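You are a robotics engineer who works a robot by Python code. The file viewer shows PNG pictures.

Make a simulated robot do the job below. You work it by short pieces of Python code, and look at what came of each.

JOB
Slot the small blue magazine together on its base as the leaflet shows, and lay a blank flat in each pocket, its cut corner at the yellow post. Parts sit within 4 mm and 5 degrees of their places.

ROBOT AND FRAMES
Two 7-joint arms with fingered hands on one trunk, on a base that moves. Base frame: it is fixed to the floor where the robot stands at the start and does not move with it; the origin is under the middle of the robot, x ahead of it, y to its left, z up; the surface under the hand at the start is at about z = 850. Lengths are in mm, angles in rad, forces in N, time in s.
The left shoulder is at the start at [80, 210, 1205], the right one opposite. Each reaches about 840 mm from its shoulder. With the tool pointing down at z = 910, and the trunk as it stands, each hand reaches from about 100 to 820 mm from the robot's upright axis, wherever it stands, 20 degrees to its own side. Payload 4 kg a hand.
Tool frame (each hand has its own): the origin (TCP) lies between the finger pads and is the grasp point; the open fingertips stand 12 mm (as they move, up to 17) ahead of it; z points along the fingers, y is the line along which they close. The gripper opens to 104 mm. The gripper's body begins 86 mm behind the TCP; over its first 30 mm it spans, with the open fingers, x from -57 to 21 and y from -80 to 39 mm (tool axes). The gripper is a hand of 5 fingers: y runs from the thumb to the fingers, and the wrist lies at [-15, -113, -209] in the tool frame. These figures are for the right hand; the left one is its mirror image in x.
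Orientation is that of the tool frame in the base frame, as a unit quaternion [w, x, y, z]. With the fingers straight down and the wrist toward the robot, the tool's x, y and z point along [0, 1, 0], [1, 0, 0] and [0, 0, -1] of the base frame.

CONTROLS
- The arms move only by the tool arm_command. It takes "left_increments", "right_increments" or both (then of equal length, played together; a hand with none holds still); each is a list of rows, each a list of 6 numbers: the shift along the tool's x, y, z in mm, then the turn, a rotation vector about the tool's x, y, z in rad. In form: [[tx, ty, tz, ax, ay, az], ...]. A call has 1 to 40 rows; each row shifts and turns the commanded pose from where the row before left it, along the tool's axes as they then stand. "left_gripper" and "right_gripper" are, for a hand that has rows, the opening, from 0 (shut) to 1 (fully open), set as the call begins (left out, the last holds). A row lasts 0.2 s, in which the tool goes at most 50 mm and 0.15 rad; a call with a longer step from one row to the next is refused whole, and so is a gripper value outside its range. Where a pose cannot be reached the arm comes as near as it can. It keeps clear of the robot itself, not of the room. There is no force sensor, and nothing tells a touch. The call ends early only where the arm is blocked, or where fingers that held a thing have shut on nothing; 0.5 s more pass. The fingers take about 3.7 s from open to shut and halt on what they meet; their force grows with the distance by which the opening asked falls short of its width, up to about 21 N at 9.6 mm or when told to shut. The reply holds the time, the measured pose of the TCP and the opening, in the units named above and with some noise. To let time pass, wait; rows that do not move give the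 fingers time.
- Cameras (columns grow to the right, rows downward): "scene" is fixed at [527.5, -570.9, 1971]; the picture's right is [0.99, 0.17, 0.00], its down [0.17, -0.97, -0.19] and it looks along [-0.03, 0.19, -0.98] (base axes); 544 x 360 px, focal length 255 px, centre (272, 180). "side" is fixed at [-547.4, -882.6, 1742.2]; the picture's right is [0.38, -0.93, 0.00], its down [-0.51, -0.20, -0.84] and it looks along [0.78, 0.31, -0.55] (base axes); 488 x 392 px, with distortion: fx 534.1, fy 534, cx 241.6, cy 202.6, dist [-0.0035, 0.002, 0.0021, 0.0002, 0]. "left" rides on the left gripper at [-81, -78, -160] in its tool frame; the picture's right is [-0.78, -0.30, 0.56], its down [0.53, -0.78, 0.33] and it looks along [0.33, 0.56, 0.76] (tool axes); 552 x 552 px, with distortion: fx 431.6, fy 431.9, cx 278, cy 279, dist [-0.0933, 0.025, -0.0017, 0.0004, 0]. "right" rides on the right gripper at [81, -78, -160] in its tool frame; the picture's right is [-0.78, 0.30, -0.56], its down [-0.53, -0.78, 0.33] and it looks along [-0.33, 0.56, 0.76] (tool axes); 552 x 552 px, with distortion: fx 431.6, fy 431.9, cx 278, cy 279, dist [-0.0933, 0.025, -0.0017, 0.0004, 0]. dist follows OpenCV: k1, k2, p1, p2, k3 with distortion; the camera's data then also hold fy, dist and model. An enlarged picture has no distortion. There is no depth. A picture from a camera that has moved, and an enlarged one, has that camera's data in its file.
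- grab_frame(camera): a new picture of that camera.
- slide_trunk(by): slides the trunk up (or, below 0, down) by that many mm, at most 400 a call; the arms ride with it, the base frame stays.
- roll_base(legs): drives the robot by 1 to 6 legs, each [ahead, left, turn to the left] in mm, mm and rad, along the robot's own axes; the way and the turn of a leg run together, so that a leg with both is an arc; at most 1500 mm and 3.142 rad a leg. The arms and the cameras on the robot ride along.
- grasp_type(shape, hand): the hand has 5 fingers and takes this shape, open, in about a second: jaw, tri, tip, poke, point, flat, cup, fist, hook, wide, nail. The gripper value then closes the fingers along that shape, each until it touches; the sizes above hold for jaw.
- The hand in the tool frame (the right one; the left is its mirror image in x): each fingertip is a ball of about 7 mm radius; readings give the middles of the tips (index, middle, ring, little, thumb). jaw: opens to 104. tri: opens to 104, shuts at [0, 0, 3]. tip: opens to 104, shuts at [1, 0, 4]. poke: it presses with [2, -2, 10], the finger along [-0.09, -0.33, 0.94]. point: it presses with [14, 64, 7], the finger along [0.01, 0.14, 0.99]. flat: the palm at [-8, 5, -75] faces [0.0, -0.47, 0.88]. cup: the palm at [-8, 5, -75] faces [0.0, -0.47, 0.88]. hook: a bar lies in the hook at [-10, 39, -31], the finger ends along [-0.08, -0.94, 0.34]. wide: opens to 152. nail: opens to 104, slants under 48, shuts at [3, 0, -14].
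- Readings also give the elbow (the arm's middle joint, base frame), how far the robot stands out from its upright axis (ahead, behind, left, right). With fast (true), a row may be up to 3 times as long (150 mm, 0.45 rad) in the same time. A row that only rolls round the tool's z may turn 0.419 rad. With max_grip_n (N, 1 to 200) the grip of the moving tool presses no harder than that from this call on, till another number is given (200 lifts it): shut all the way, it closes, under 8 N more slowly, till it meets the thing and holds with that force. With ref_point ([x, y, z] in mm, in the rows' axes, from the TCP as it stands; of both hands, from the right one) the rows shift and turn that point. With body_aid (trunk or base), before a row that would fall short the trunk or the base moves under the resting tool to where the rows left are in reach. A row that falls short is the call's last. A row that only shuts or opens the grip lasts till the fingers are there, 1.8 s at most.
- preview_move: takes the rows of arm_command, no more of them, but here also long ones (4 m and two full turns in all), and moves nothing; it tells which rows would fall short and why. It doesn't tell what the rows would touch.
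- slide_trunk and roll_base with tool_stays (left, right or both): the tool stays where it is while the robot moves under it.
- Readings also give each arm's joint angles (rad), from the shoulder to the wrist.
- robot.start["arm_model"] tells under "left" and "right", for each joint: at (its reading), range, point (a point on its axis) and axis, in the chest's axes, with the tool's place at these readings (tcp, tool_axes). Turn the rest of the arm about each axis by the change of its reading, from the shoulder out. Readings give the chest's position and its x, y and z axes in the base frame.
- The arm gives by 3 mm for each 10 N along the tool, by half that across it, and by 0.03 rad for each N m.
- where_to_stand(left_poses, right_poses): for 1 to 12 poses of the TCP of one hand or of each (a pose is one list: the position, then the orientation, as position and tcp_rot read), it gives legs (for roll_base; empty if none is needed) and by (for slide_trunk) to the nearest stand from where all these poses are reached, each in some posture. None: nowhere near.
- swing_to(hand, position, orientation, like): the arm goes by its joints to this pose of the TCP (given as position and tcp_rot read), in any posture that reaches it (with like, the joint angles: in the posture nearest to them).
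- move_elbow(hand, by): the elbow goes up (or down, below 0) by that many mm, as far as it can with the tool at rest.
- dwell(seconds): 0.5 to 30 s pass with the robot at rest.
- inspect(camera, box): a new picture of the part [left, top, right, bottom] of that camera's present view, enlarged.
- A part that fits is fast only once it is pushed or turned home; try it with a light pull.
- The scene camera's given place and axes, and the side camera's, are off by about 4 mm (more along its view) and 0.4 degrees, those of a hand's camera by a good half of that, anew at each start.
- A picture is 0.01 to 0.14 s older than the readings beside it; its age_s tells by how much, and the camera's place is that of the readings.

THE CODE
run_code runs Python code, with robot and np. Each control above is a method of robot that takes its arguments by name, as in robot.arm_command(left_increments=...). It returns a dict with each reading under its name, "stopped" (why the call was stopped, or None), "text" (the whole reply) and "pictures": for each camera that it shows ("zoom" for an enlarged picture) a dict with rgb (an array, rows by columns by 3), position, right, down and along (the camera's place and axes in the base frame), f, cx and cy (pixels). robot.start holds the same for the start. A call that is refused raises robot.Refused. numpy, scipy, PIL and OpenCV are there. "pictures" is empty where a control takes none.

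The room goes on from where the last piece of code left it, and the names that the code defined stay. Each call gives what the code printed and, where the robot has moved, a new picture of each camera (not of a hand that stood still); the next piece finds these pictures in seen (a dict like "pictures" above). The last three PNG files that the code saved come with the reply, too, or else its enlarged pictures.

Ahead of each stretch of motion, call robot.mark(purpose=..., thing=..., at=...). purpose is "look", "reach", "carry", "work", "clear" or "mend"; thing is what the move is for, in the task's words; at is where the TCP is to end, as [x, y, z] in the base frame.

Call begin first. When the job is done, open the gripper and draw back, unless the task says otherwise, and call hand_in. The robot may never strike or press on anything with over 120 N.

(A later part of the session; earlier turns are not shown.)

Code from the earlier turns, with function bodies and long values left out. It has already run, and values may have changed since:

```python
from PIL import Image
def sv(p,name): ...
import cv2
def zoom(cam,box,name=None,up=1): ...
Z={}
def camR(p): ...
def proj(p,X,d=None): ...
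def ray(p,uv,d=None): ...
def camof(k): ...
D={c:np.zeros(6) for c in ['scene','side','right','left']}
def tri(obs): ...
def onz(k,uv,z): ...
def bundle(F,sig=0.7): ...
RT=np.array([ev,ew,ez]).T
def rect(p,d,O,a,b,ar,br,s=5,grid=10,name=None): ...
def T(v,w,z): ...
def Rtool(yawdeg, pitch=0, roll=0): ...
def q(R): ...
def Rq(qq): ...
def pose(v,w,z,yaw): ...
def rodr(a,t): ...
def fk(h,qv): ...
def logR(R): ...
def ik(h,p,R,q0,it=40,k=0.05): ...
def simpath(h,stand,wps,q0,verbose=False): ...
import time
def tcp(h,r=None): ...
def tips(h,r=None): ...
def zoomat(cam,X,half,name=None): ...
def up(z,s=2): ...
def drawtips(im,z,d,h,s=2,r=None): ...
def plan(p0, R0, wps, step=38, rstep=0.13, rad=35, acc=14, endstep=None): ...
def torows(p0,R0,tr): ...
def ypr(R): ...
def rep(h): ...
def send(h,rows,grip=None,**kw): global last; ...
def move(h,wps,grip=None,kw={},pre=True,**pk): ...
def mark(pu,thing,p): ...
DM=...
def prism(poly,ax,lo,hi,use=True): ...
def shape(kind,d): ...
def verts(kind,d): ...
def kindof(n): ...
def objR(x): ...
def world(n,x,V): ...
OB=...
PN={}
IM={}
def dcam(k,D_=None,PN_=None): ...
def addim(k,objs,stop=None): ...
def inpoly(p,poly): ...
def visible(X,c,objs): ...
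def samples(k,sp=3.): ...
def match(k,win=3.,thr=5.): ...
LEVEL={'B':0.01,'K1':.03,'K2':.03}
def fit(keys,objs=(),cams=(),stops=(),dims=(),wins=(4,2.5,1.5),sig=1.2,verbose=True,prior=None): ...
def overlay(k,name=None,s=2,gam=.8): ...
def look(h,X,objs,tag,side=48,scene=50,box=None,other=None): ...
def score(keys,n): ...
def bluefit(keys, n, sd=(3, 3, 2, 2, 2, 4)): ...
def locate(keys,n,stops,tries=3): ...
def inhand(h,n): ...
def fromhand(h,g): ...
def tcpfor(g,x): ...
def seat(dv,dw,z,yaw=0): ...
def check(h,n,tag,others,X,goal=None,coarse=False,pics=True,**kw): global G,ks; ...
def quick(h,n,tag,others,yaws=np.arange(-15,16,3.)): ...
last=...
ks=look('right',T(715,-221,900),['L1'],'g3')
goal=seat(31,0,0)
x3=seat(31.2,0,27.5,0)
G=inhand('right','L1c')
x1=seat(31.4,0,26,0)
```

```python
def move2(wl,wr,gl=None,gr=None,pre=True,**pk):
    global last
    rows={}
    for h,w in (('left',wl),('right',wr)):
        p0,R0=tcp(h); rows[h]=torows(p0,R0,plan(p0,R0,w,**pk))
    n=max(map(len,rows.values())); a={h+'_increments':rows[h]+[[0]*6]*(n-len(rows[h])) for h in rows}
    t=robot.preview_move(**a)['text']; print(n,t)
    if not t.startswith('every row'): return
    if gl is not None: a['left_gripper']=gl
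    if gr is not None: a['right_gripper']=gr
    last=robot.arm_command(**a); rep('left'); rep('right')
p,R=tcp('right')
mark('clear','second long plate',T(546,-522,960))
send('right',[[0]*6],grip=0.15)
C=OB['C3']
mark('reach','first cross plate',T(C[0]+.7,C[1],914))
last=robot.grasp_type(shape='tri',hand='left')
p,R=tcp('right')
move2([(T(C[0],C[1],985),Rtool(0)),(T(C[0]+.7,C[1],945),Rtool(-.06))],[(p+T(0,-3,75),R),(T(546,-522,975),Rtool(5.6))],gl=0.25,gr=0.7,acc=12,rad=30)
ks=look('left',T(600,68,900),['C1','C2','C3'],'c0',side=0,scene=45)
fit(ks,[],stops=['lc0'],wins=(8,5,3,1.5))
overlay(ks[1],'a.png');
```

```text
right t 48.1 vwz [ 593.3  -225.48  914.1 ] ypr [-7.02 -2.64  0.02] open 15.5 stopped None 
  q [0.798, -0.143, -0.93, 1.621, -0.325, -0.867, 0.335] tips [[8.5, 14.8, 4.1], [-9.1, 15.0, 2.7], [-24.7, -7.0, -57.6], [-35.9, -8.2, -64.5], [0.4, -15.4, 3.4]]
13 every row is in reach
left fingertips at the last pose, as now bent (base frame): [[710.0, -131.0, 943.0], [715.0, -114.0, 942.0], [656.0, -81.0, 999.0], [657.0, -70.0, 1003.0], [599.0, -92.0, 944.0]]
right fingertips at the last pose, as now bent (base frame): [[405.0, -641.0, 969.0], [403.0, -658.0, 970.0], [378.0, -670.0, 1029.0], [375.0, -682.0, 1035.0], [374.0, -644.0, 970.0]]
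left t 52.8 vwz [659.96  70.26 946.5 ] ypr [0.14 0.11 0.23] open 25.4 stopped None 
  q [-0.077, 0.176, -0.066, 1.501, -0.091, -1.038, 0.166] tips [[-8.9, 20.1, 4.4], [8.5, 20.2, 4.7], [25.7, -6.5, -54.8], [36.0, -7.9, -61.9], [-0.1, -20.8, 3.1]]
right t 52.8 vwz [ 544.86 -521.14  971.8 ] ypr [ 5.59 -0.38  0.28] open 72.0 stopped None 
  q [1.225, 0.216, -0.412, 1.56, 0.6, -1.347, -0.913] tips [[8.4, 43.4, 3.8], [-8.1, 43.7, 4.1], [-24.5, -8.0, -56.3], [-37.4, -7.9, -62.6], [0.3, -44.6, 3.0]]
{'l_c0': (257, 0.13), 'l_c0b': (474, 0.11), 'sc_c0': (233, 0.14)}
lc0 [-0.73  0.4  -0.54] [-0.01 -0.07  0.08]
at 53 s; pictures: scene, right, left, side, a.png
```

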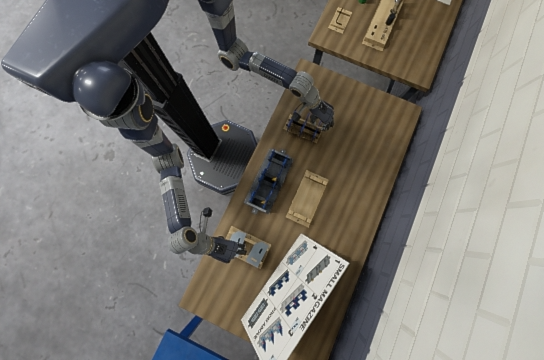

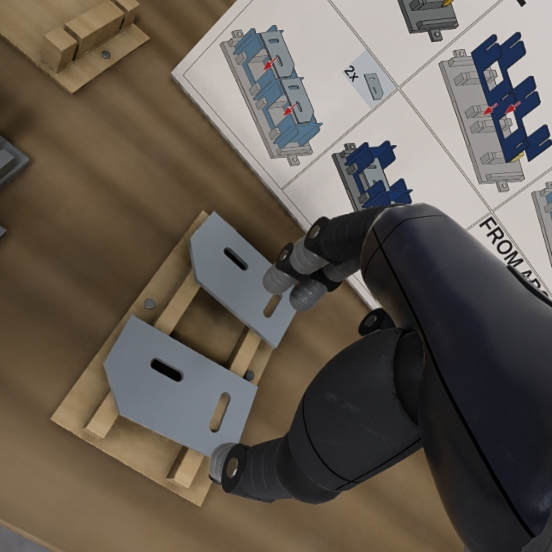

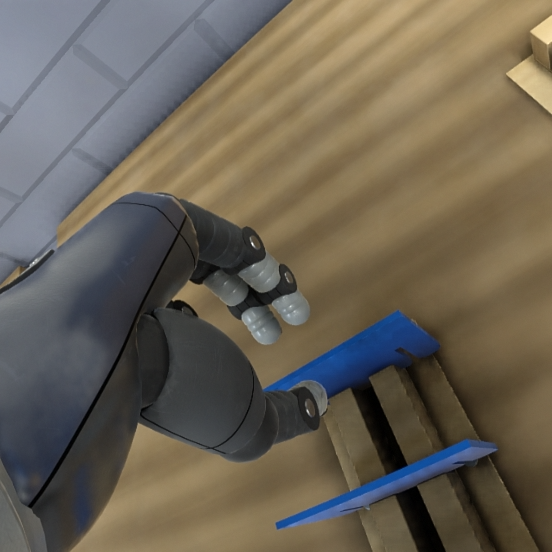

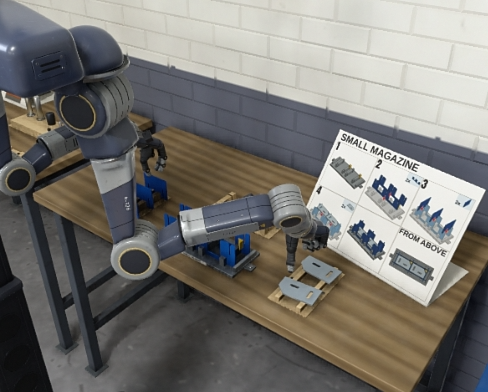

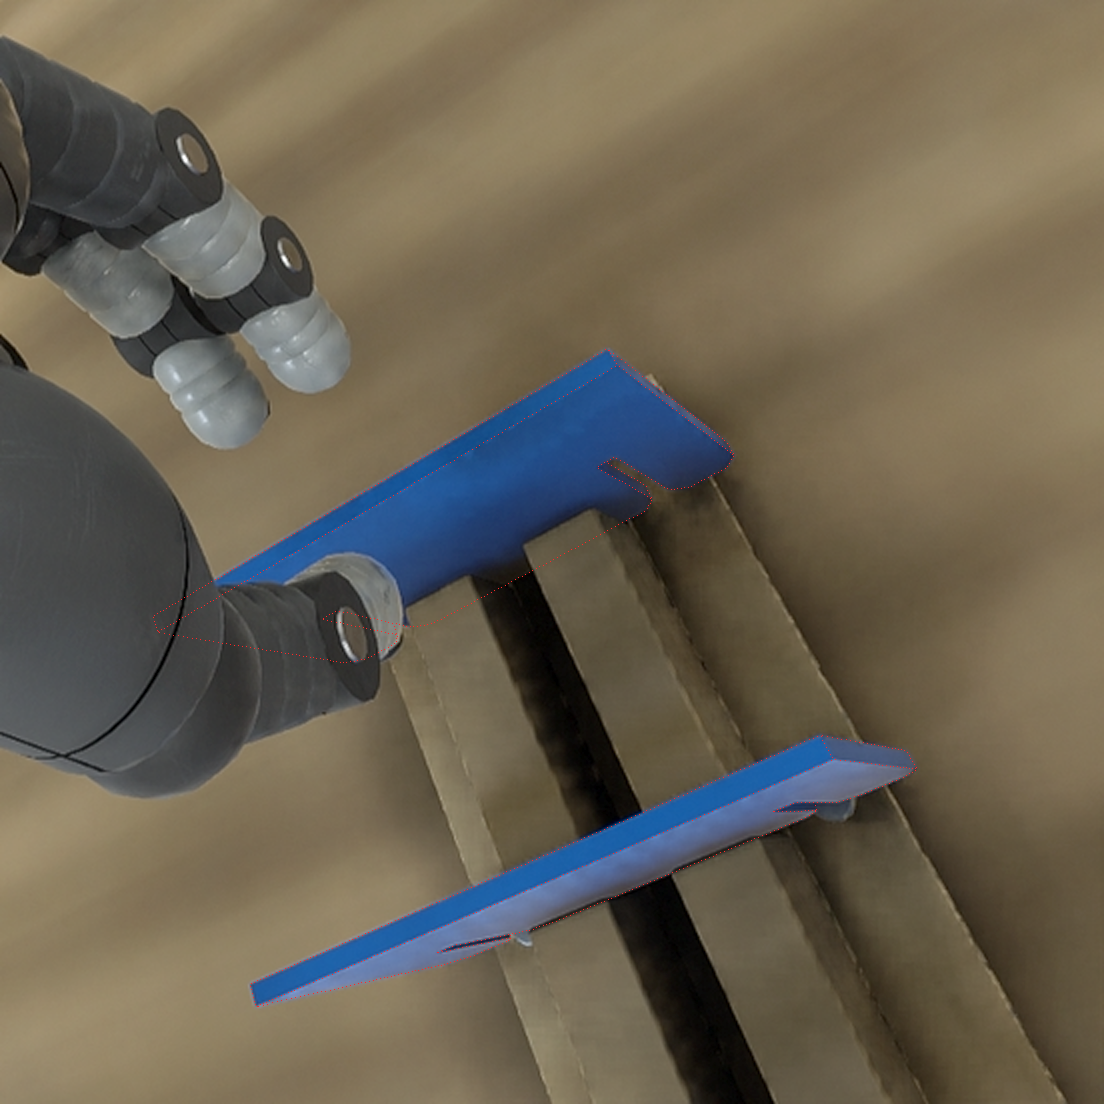

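```python
Z['sc_m1']=zoomat('scene',T(560,-221,900),50); addim('sc_m1',['B','LN','LF'])
Z['s_m1']=zoomat('side',T(560,-221,895),50); addim('s_m1',['B','LN','LF'])
LEVEL['LN']=LEVEL['LF']=np.array([.05,1.])
fit(['sc_m1','s_m1'],['LN','LF'],wins=(3,1.5))
kr=look('right',T(546,-521,990),['K1','K2'],'k0',side=41,scene=45)
fit(kr[:2],[],stops=['rk0'],wins=(5,3,1.5))
def toolgrid(k,h,x0,name,r=None,s=2,yr=(-60,71),zr=(-90,11)):
    p,R=tcp(h,r); z=Z[k]; d=D[camof(k)]; im=(255*(up(z,s)/255.)**.6).astype(np.uint8); ov=im.copy()
    f=lambda y,zz:tuple(np.round(proj(z,p+R@[x0,y,zz],d)[0]*s).astype(int).tolist())
    for y in range(*yr,10): cv2.line(ov,f(y,zr[0]),f(y,zr[1]-1),(0,255,0),1); cv2.putText(im,str(y),f(y,zr[1]+3),0,.45,(255,255,0),1); cv2.putText(ov,str(y),f(y,zr[1]+3),0,.45,(255,255,0),1)
    for zz in range(*zr,10): cv2.line(ov,f(yr[0],zz),f(yr[1]-1,zz),(0,255,0),1); cv2.putText(im,str(zz),f(yr[1],zz),0,.45,(255,0,0),1); cv2.putText(ov,str(zz),f(yr[1],zz),0,.45,(255,0,0),1)
    Image.fromarray(drawtips(cv2.addWeighted(im,.65,ov,.35,0),z,d,h,s,r)).save(name)
toolgrid('s_k0','right',-33,'a.png',s=3); overlay('r_k0','b.png',gam=.6); overlay('sc_m1','c.png');
```

```text
{'sc_m1': (645, 0.12), 's_m1': (886, 0.08)}
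LN [ 529.96 -221.19  860.82   -0.08   -0.     -0.04] +- [0.11 0.1  0.12 0.04 0.04 0.11]
LF [ 591.46 -221.74  860.91   -0.26    0.     -0.04] +- [0.15 0.13 0.16 0.05 0.04 0.15]
{'r_k0': (155, 0.09), 'r_k0b': (387, 0.06)}
rk0 [-0.18  0.42  0.28] [-0.11 -0.03  0.01]
at 53 s; pictures: a.png, b.png, c.png
```

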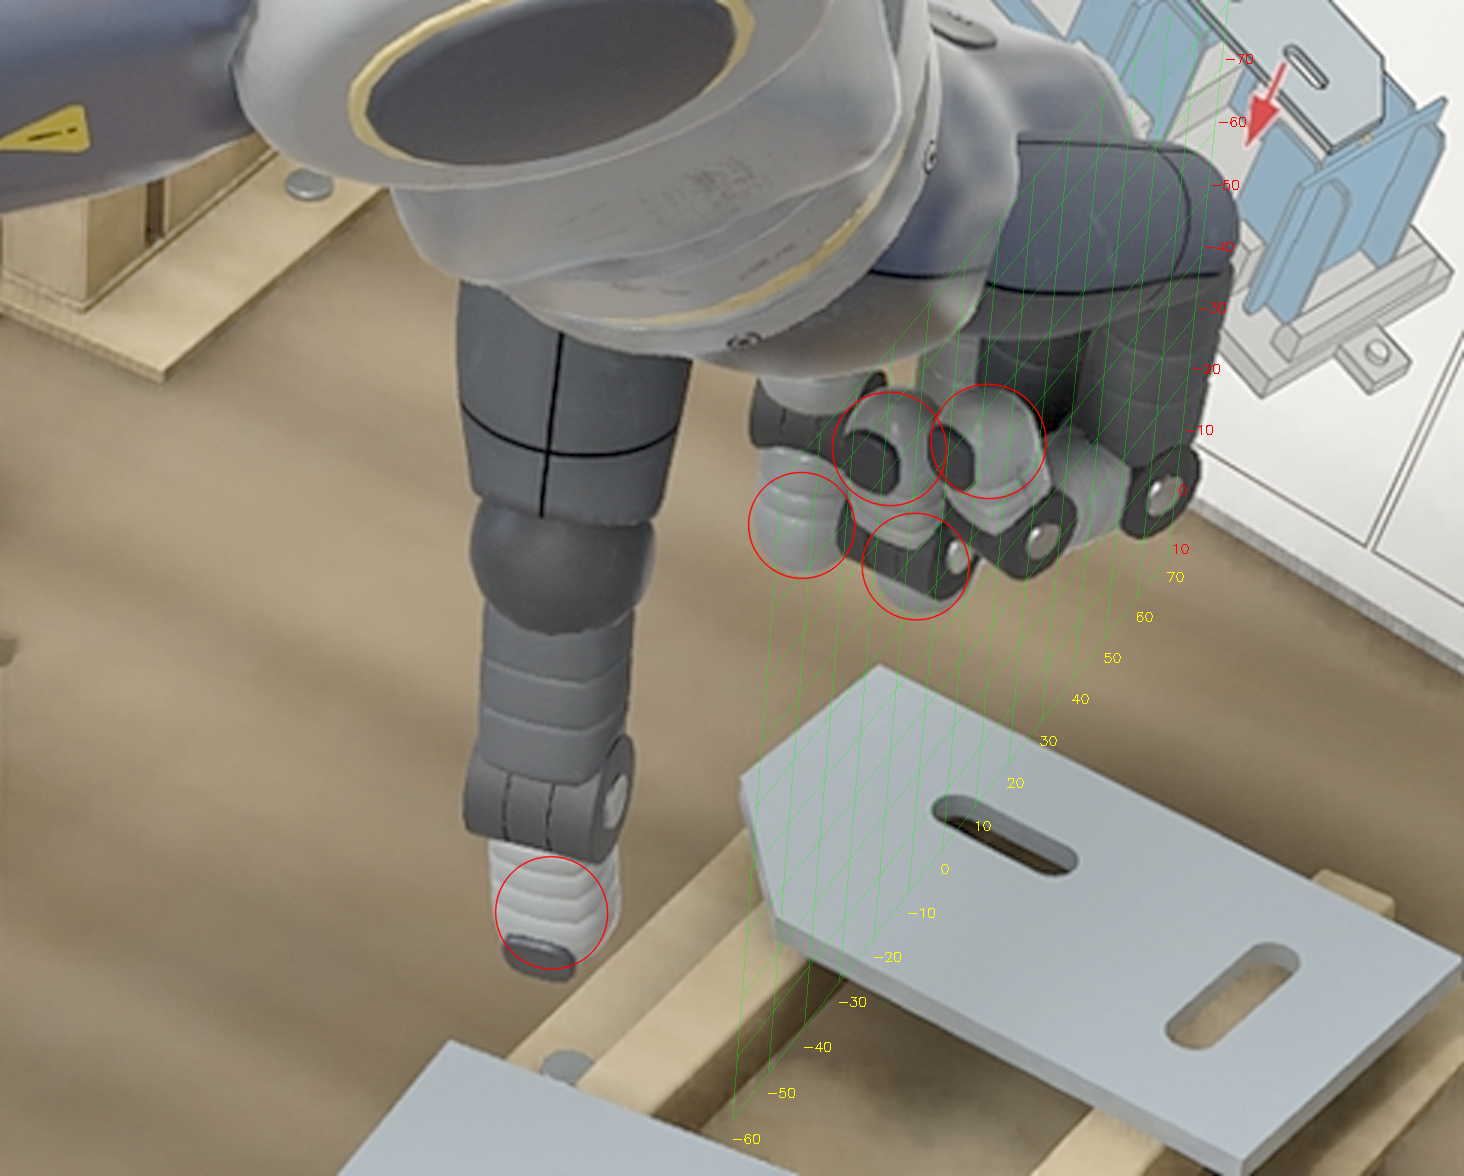

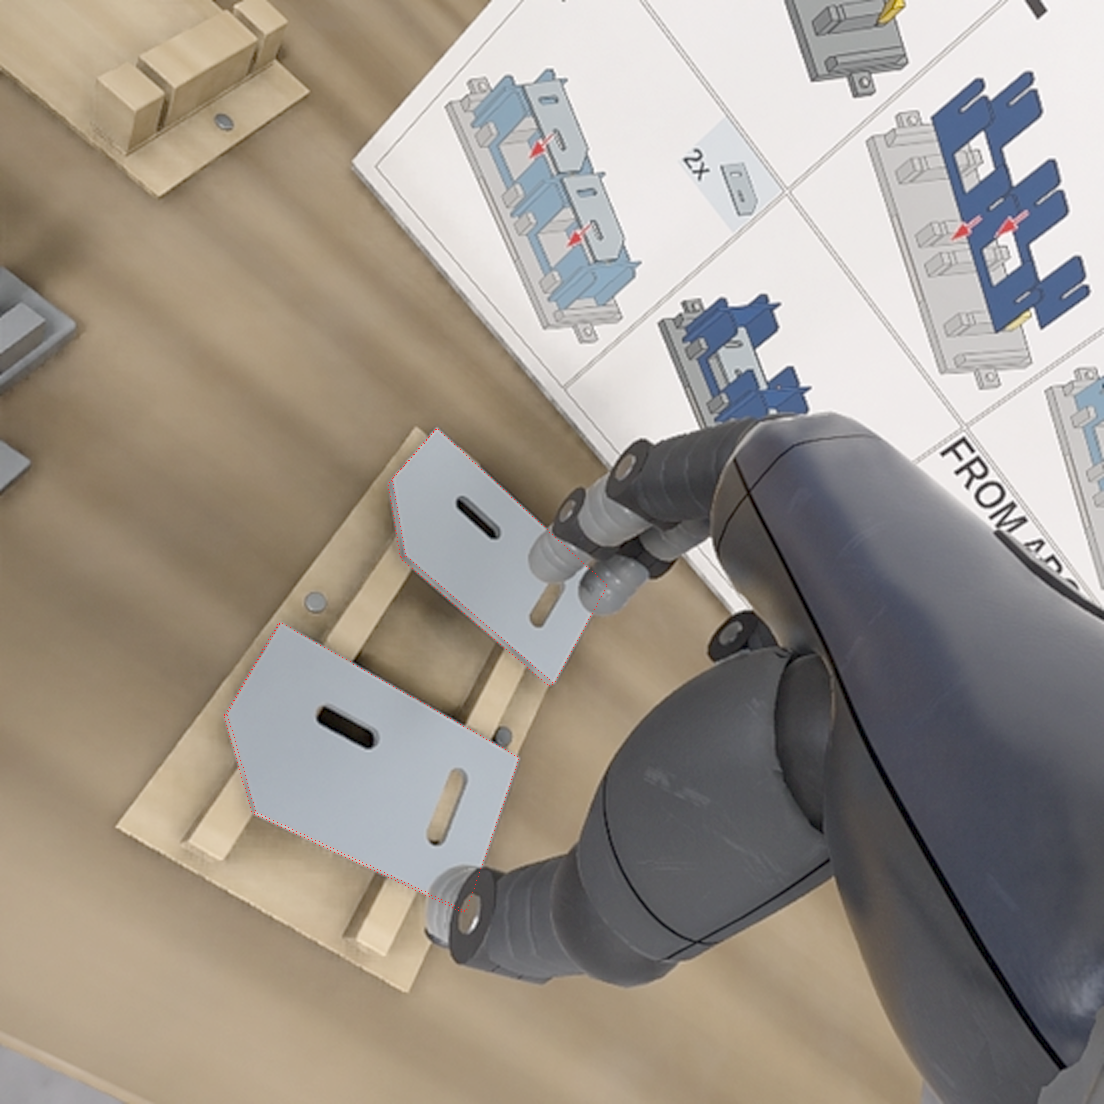

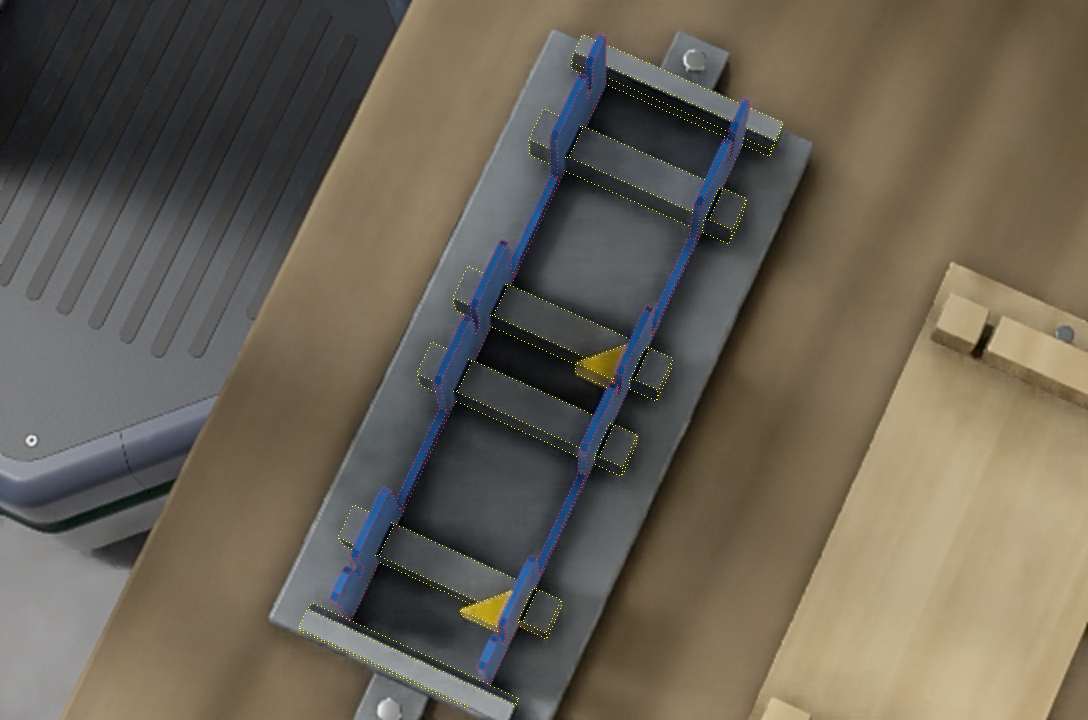

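```python
def ontool(k,h,uv,x0,r=None):
    p,R=tcp(h,r); c,v=ray(Z[k],uv,D[camof(k)]); c=R.T@(c-p); v=R.T@v; return c+v*(x0-c[0])/v[0]
print('ring DIP',ontool('s_k0','right',np.array([957,555])/3,-33),'little DIP',ontool('s_k0','right',np.array([1043,541])/3,-46),'little PIP',ontool('s_k0','right',np.array([1165,495])/3,-50))
C=OB['C3']; tg=T(C[0]+.7,C[1],914)
mark('reach','first cross plate',tg)
move('left',[(tg,Rtool(-.06))],pre=False)
send('left',[[0]*6],grip=0,max_grip_n=9)
G=inhand('left','C3'); goal=seat(0,-106,0,-90)
p,R=tcp('left')
Wc=[(p+[0,0,112],R),tcpfor(G,seat(0,-100,100,-90)),tcpfor(G,seat(0,-106,79,-90))]
move('left',Wc,acc=10,rad=25,pre='only')
```

```text
ring DIP [-33.    -3.88 -40.34] little DIP [-46.    -8.62 -51.12] little PIP [-50.    20.97 -40.14]
left t 53.8 vwz [661.7   68.04 913.6 ] ypr [-0.03  0.05 -0.25] open 25.4 stopped None 
  q [-0.079, 0.171, -0.068, 1.398, -0.094, -0.929, 0.183] tips [[-8.9, 20.1, 4.4], [8.5, 20.2, 4.7], [25.7, -6.5, -54.8], [36.0, -7.9, -61.9], [-0.1, -20.8, 3.1]]
left t 55.5 vwz [661.25  67.82 913.4 ] ypr [-0.03  0.05 -0.25] open 1.0 stopped None 
  q [-0.08, 0.169, -0.068, 1.4, -0.096, -0.929, 0.185] tips [[-8.3, 6.9, 4.0], [9.0, 7.1, 4.0], [24.7, -7.9, -59.7], [36.2, -7.8, -66.2], [-0.3, -6.9, 2.3]]
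20 rows; preview: every row is in reach
left fingertips at the last pose, as now bent (base frame): [[444.0, -468.0, 992.0], [461.0, -473.0, 992.0], [480.0, -463.0, 1057.0], [491.0, -466.0, 1063.0], [456.0, -457.0, 995.0]]
at 55 s; pictures: scene, left, side
```

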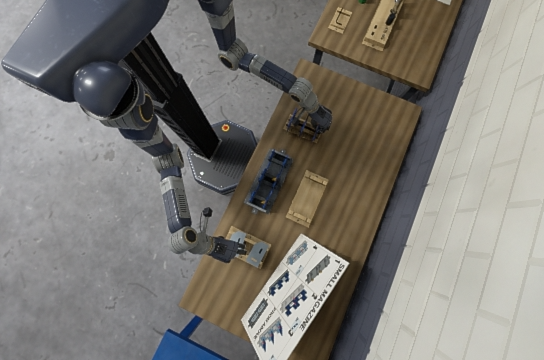

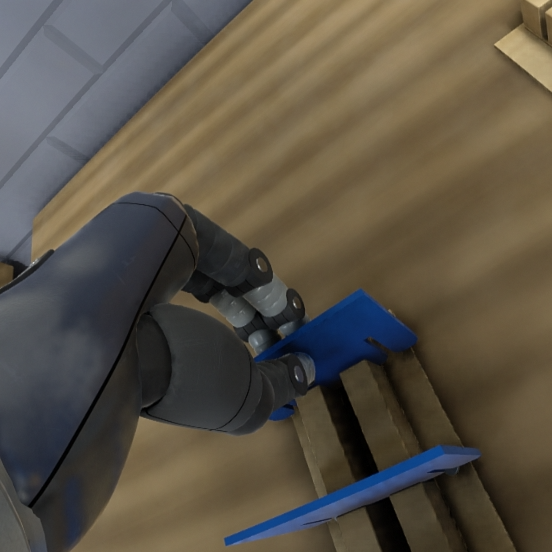

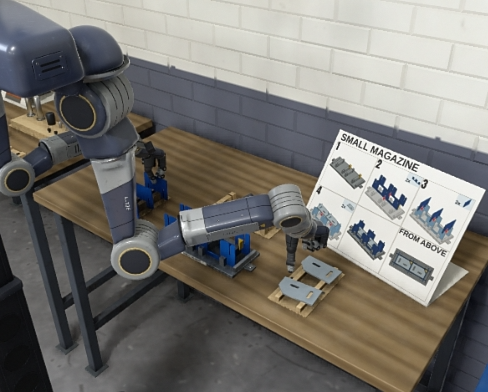

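```python
mark('carry','first cross plate',tcpfor(G,goal)[0])
move('left',Wc,acc=10,rad=25,pre=False)
ST=['B','LN','LF']
check('left','C3b','c1',ST,T(560,-300,930),goal,side=45,scene=45,pics=True,coarse=True)
```

```text
left t 59.9 vwz [ 560.4 -329.5  997. ] ypr [-90.26   0.23  -0.03] open 1.0 stopped None 
  q [-0.606, 0.794, -0.386, 0.846, 0.709, -1.114, -0.784] tips [[-8.3, 6.9, 4.0], [9.0, 7.1, 4.0], [25.2, -3.7, -65.0], [36.7, -5.5, -70.5], [-0.3, -6.9, 2.3]]
scores [226, 224, 220]
{'l_c1': (265, 0.26), 'l_c1b': (452, 0.29), 's_c1': (849, 0.09), 'sc_c1': (135, 0.38)}
C3b [ 563.63 -324.21  933.11  -88.82    5.63   -1.72] +- [0.14 0.1  0.29 0.11 0.1  0.16]
lc1 [ 0.11  0.45 -0.08] [-0.09  0.03  0.05]
change from predicted [ 2.15  4.83 -6.39  1.47  5.5  -1.5 ]
off goal [ 3.33  3.08 72.2   1.27  5.63 -1.72]
at 60 s; pictures: scene, left, side, a.png, b.png, c.png
```

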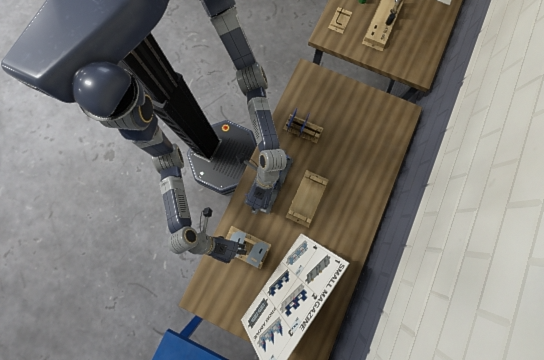

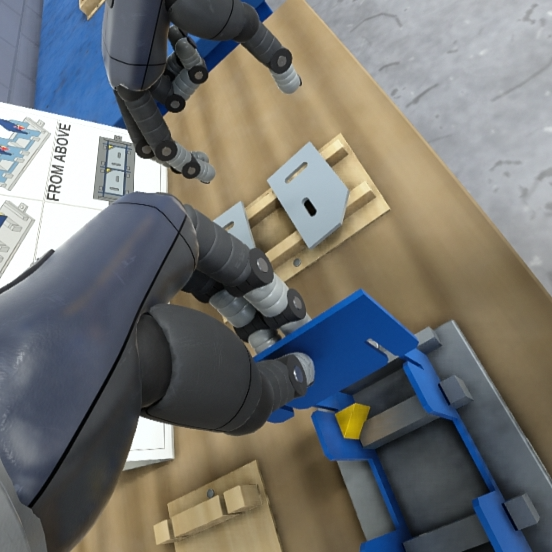

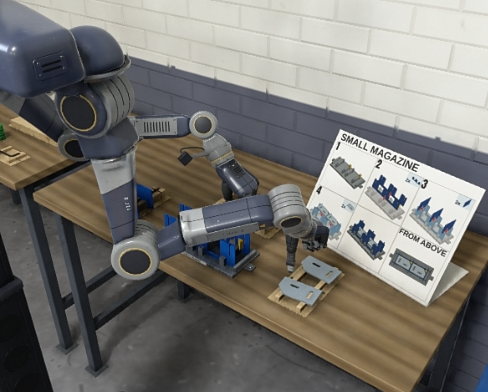

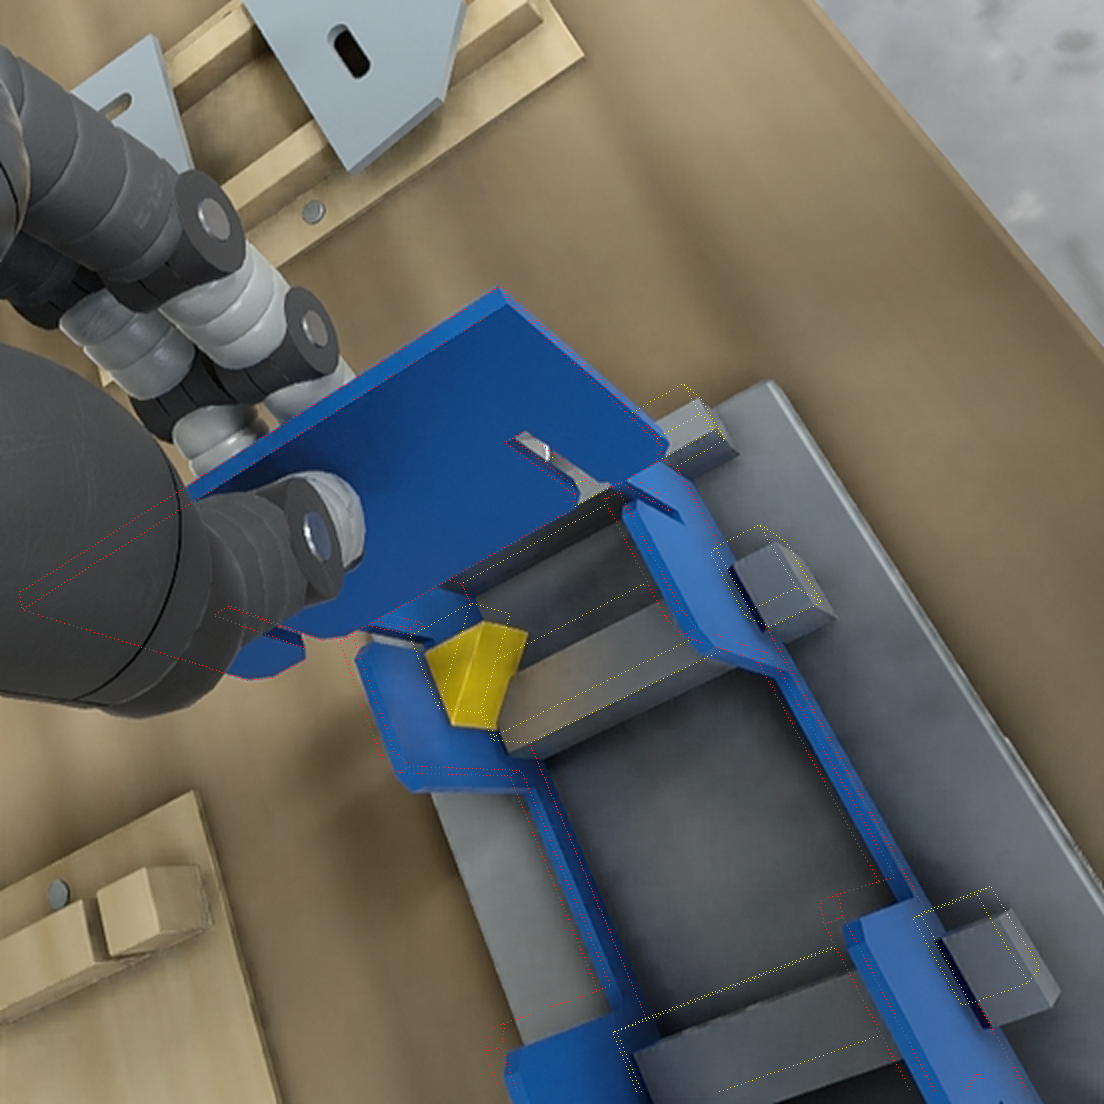

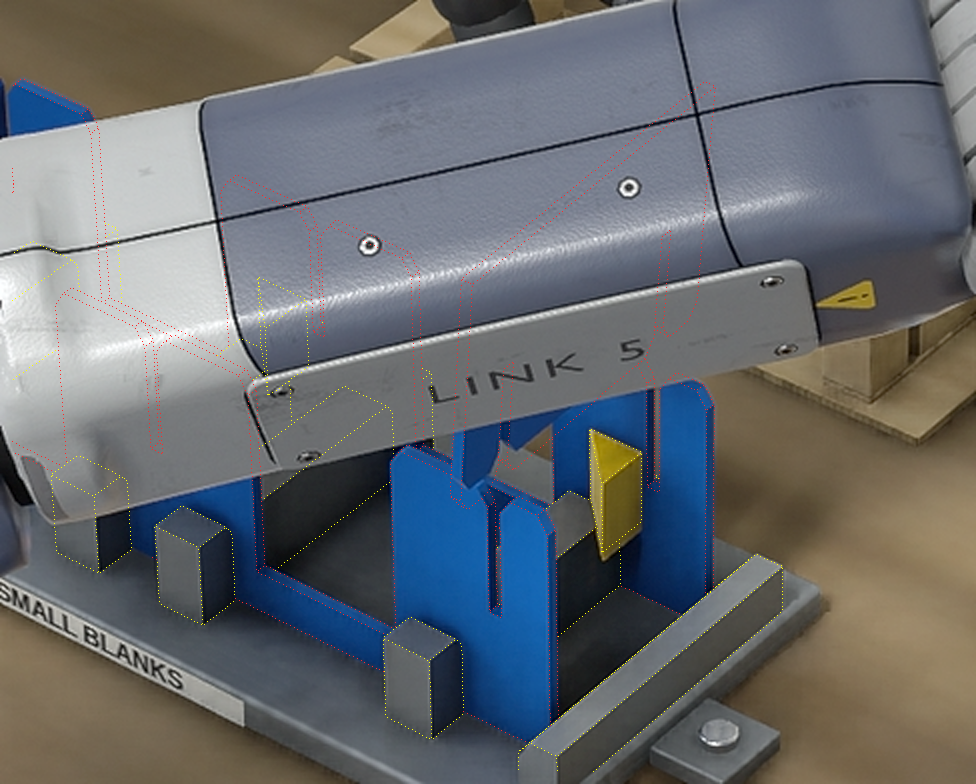

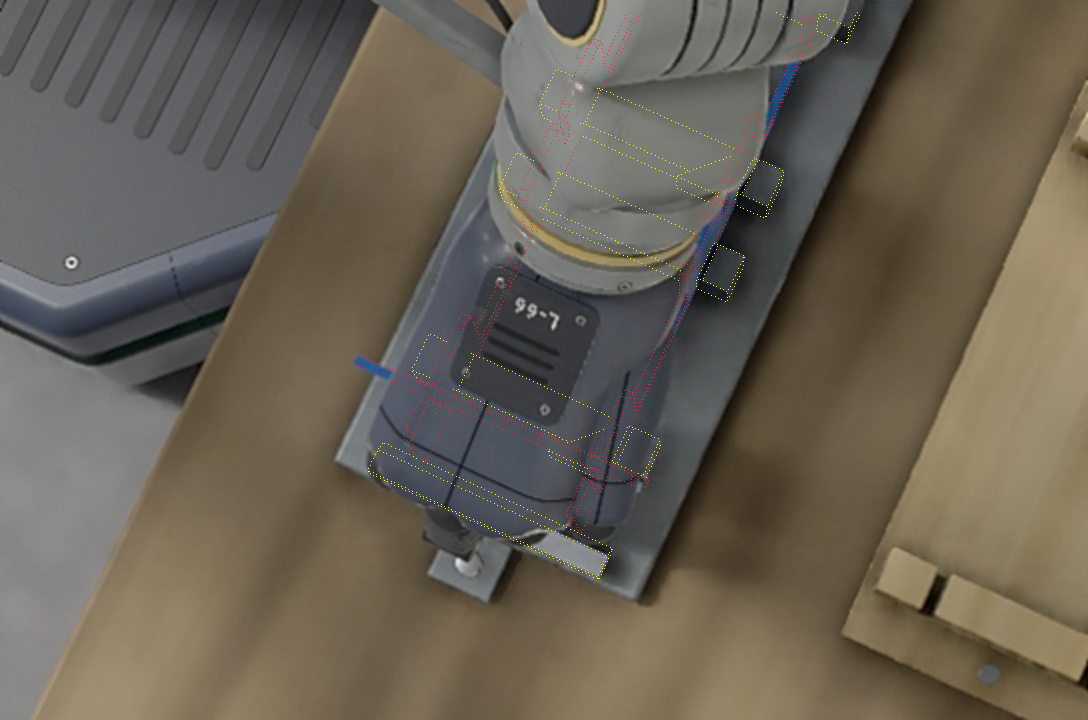

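```python
from scipy.optimize import least_squares
for k in ('l_c1','l_c1b'): addim(k,ST+['K1','K2'],'lc1')
# seed from a few hand-picked corners
PN['lc1']=np.zeros(6)
Bw=lambda x: world('B',OB['B'],np.array([x],float))[0]
pts=[(Bw([DM['yv']-DM['ys'],-106+DM['yw'],DM['yh']]),(527,633)),(Bw([DM['yv'],-106+DM['yw']+DM['ys'],DM['yh']]),(452,725)),(Bw([DM['yv'],-106+DM['yw'],DM['yh']]),(427,655)),(Bw([-45,-10,-24]),(1060,988)),(Bw([-45,-82,-24]),(836,616))]
for X,uv in pts: print(proj(Z['l_c1b'],X,D['left'])[0]*2,uv)
VK=world('K1',OB['K1'],verts('blank',DM)); print(proj(Z['l_c1b'],VK,D['left'])*2)
```

```text
[472.05 608.26] (527, 633)
[438.99 712.91] (452, 725)
[410.91 641.01] (427, 655)
[1041.23  973.57] (1060, 988)
[823.12 606.7 ] (836, 616)
[[ 344.75  169.71]
 [ 433.5    95.76]
 [ 457.17    0.25]
 [ 347.21 -139.08]
 [ 224.12  -25.52]
 [ 337.81  164.41]
 [ 427.15   89.68]
 [ 451.14   -6.53]
 [ 341.01 -146.16]
 [ 217.25  -31.52]]
at 60 s; pictures: none, as the robot has not moved
```

```python
pts[0]=(pts[0][0],(485,622)); pts+=[(VK[0],(356,174)),(VK[1],(445,103))]
s=least_squares(lambda d:np.r_[np.concatenate([proj(Z['l_c1b'],X,D['left']+d)[0]-np.array(uv)/2 for X,uv in pts]),d/np.array([3,3,3,.006,.006,.006])],np.zeros(6),x_scale=[1,1,1,.003,.003,.003]); print(s.x[:3],np.degrees(s.x[3:]),s.fun)
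PN['lc1']=s.x.copy()
OB['C3b']=np.array([561.5,-329,939.5,-90.3,0.1,-0.2])+np.r_[RT.T@camR(Z['l_c1b'])@s.x[:3],0,0,0]
for k in ('l_c1','l_c1b'): addim(k,ST+['K1','K2','C3b'],'lc1')
kk=['l_c1','l_c1b','s_c1','sc_c1']
fit(kk,['C3b'],stops=['lc1'],wins=(4,3,1.5),sig=.3)
for k in ('r_p9','r_p9b','s_p9','sc_p9'): pass
CAL=['sc_base','s_base','s_base2','sc_long','s_long','sc_cross','s_cross','sc_blank','s_blank','r_base','r_long','r_blank','l_cross','l_cross2','r_blank2','r_long2','r_g1','r_g1b','r_g3b','r_p1','r_p2','r_p6','r_p8','r_p11','r_p12','r_k0b','l_c0b','l_c1','l_c1b','s_c1','sc_m1','s_m1']
def recal(objs=['B','L1','L2','C1','C2','C3','K1','K2','LN','LF'],mov=['L2b','L2c','L2g','L1d','C3b']):
    stops=sorted({IM[k][1] for k in CAL if IM[k][1]})
    fit(CAL,objs+mov,list(D),stops,wins=(2,2,1.5))
t0=time.time(); recal(); print(time.time()-t0)
overlay('l_c1b','a.png'); overlay('s_c1','b.png')
Z['l_rh']=zoom('left',[90,0,320,230],'c.png',2)
```

```text
[-1.88 -3.15  0.62] [-0.15 -0.18  0.11] [ 0.5  -0.94  0.57  0.07 -1.21 -1.17 -0.3   0.14  1.11  1.01 -0.52  1.27 -0.5  -0.27 -0.63 -1.05  0.21 -0.44 -0.52  0.32]
{'l_c1': (748, 0.11), 'l_c1b': (1389, 0.14), 's_c1': (834, 0.09), 'sc_c1': (140, 0.35)}
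C3b [ 562.07 -331.16  938.03  -89.85    1.04   -0.02] +- [0.05 0.05 0.1  0.04 0.06 0.05]
lc1 [-1.83 -1.45  1.48] [ 0.12 -0.15 -0.01]
{'sc_base': (465, 0.11), 's_base': (917, 0.09), 's_base2': (942, 0.08), 'sc_long': (270, 0.11), 's_long': (899, 0.09), 'sc_cross': (273, 0.13), 's_cross': (764, 0.08), 'sc_blank': (370, 0.12), 's_blank': (582, 0.04), 'r_base': (926, 0.06), 'r_long': (1140, 0.08), 'r_blank': (464, 0.04), 'l_cross': (802, 0.11), 'l_cross2': (765, 0.1), 'r_blank2': (595, 0.06), 'r_long2': (930, 0.07), 'r_g1': (484, 0.08), 'r_g1b': (942, 0.09), 'r_g3b': (531, 0.1), 'r_p1': (708, 0.07), 'r_p2': (630, 0.11), 'r_p6': (707, 0.09), 'r_p8': (710, 0.16), 'r_p11': (978, 0.08), 'r_p12': (1014, 0.12), 'r_k0b': (386, 0.06), 'l_c0b': (473, 0.11), 'l_c1': (745, 0.08), 'l_c1b': (1396, 0.08), 's_c1': (839, 0.07), 'sc_m1': (642, 0.13), 's_m1': (899, 0.09)}
B [ 561.38 -219.58  883.56   -0.09    0.     -0.  ] +- [0.31 0.32 0.79 0.04 0.01 0.01]
L1 [ 716.74 -219.73  854.21   -0.07   -0.     -0.07] +- [0.33 0.35 0.8  0.04 0.02 0.04]
L2 [ 776.78 -219.82  854.2    -0.07    0.     -0.08] +- [0.33 0.37 0.8  0.05 0.02 0.04]
C1 [541.74  70.61 854.5   -0.05  -0.     0.01] +- [0.37 0.31 0.81 0.06 0.03 0.07]
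C2 [601.81  70.54 854.45  -0.03   0.     0.01] +- [0.37 0.33 0.81 0.06 0.03 0.07]
C3 [661.84  70.43 854.53  -0.05  -0.    -0.06] +- [0.38 0.35 0.81 0.07 0.03 0.08]
K1 [ 547.28 -520.22  867.47    5.63   -0.      0.  ] +- [0.4  0.32 0.8  0.06 0.03 0.03]
K2 [ 646.12 -519.87  867.45   -4.07   -0.     -0.  ] +- [0.4  0.34 0.8  0.07 0.03 0.03]
LN [ 530.7  -219.61  859.44   -0.07   -0.01    0.02] +- [0.32 0.32 0.8  0.04 0.04 0.05]
LF [ 592.37 -219.94  859.45   -0.26    0.      0.08] +- [0.32 0.32 0.8  0.05 0.04 0.06]
L2b [ 524.29 -220.18  896.19   11.88    1.01    7.17] +- [0.34 0.39 0.86 0.13 0.24 0.11]
L2c [ 529.24 -219.81  887.58   -9.98   -0.62    0.13] +- [0.34 0.36 0.86 0.09 0.15 0.12]
L2g [ 531.19 -219.36  884.57   -0.93    1.47   -0.42] +- [0.34 0.37 0.86 0.09 0.16 0.11]
L1d [ 592.43 -219.51  874.92   -0.27   -0.42    0.14] +- [0.33 0.36 0.85 0.09 0.17 0.1 ]
C3b [ 562.67 -328.85  935.27  -90.01    2.35    0.35] +- [0.36 0.37 0.97 0.14 0.32 0.2 ]
scene [ 2.39 -0.69  4.95] [0.02 0.17 0.47]
side [-0.66 -0.28 -1.39] [ 0.12 -0.07  0.21]
right [-0.58 -2.77  2.91] [-0.13  0.17 -0.11]
left [-0.83  1.71  2.22] [ 0.   -0.14  0.06]
l0 [ 0.34 -0.2  -0.15] [-0.02  0.1  -0.01]
l2 [ 0.22 -0.01  0.55] [ 0.04 -0.02 -0.02]
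lc0 [-0.39  0.5  -0.34] [-0.04 -0.04  0.05]
lc1 [-0.23 -0.18 -0.01] [ 0.03 -0.08 -0.01]
r0 [ 0.18 -0.47 -0.32] [-0.    0.02  0.12]
r1 [ 0.08 -0.23  0.09] [ 0.08  0.08 -0.13]
r2 [-0.23  0.19 -0.25] [ 0.01 -0.01  0.05]
rg3 [ 0.39 -0.73 -0.42] [0.04 0.02 0.04]
rk0 [-0.17  0.27  0.1 ] [-0.07 -0.03  0.02]
rp1 [-0.85  0.26 -0.07] [-0.04 -0.15 -0.02]
rp11 [ 0.55 -0.15  0.25] [ 0.05  0.04 -0.04]
rp12 [ 0.55  1.29 -0.55] [-0.09  0.06 -0.07]
rp2 [-0.15  0.24  0.62] [-0.02 -0.02 -0.02]
rp6 [ 0.72 -0.25  0.6 ] [0.03 0.13 0.05]
rp8 [-1.1  -0.6   0.01] [-0.01 -0.1  -0.01]
15.105181694030762
at 60 s; pictures: a.png, b.png, c.png
```

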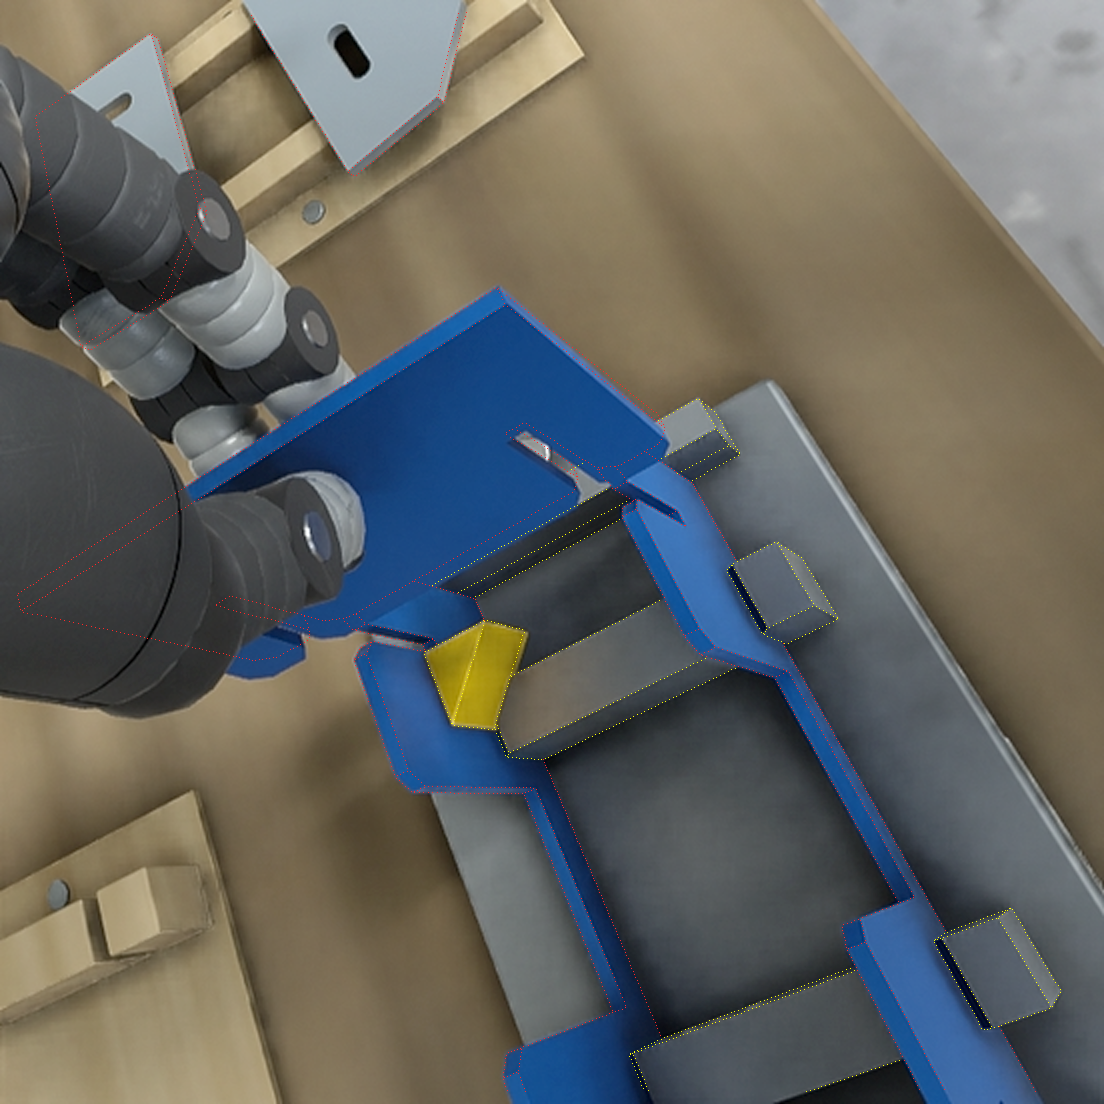

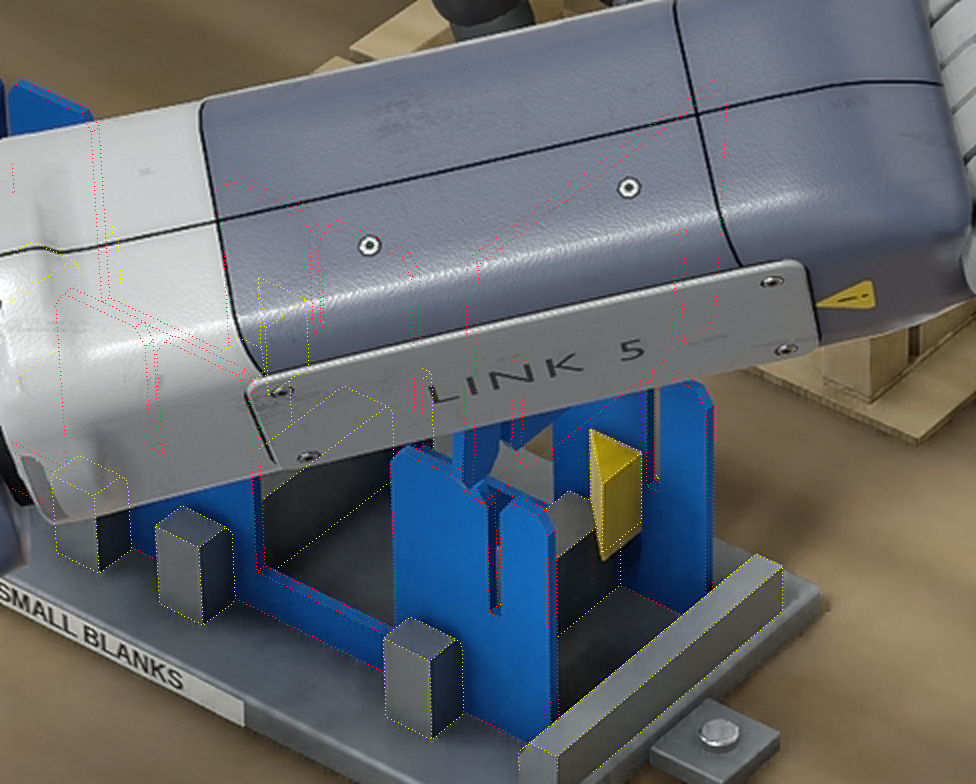

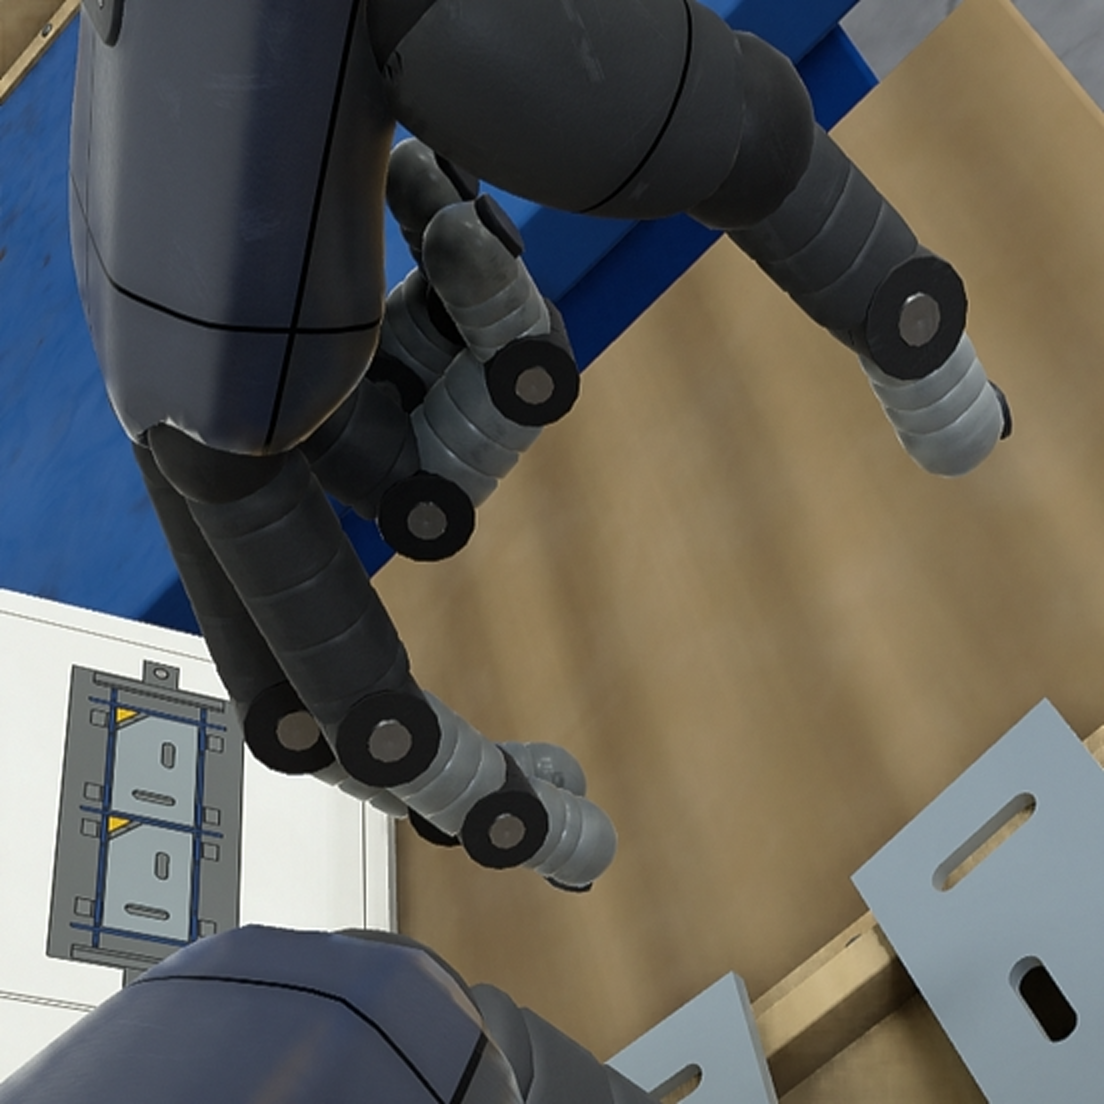

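```python
R_rh=last
ks=['l_c1','l_c1b','s_c1','sc_c1']
OB['C3b']=np.array([561,-323,937.5,-90,5,0.])
locate(ks,'C3b',['lc1'],tries=4)
goal=seat(0,-106,0,-90); print(OB['C3b']-goal)
overlay('l_c1b','a.png'); overlay('s_c1','b.png');
```

```text
scores [385, 385, 301, 284]
{'l_c1': (757, 0.08), 'l_c1b': (1461, 0.08), 's_c1': (859, 0.08), 'sc_c1': (147, 0.51)}
C3b [ 562.98 -324.79  938.27  -89.48    4.43   -0.57] +- [0.09 0.06 0.18 0.08 0.08 0.11]
lc1 [-0.24 -0.21 -0.  ] [ 0.02 -0.07 -0.01]
[ 1.77  0.79 78.81  0.61  4.43 -0.57]
at 60 s; pictures: a.png, b.png
```

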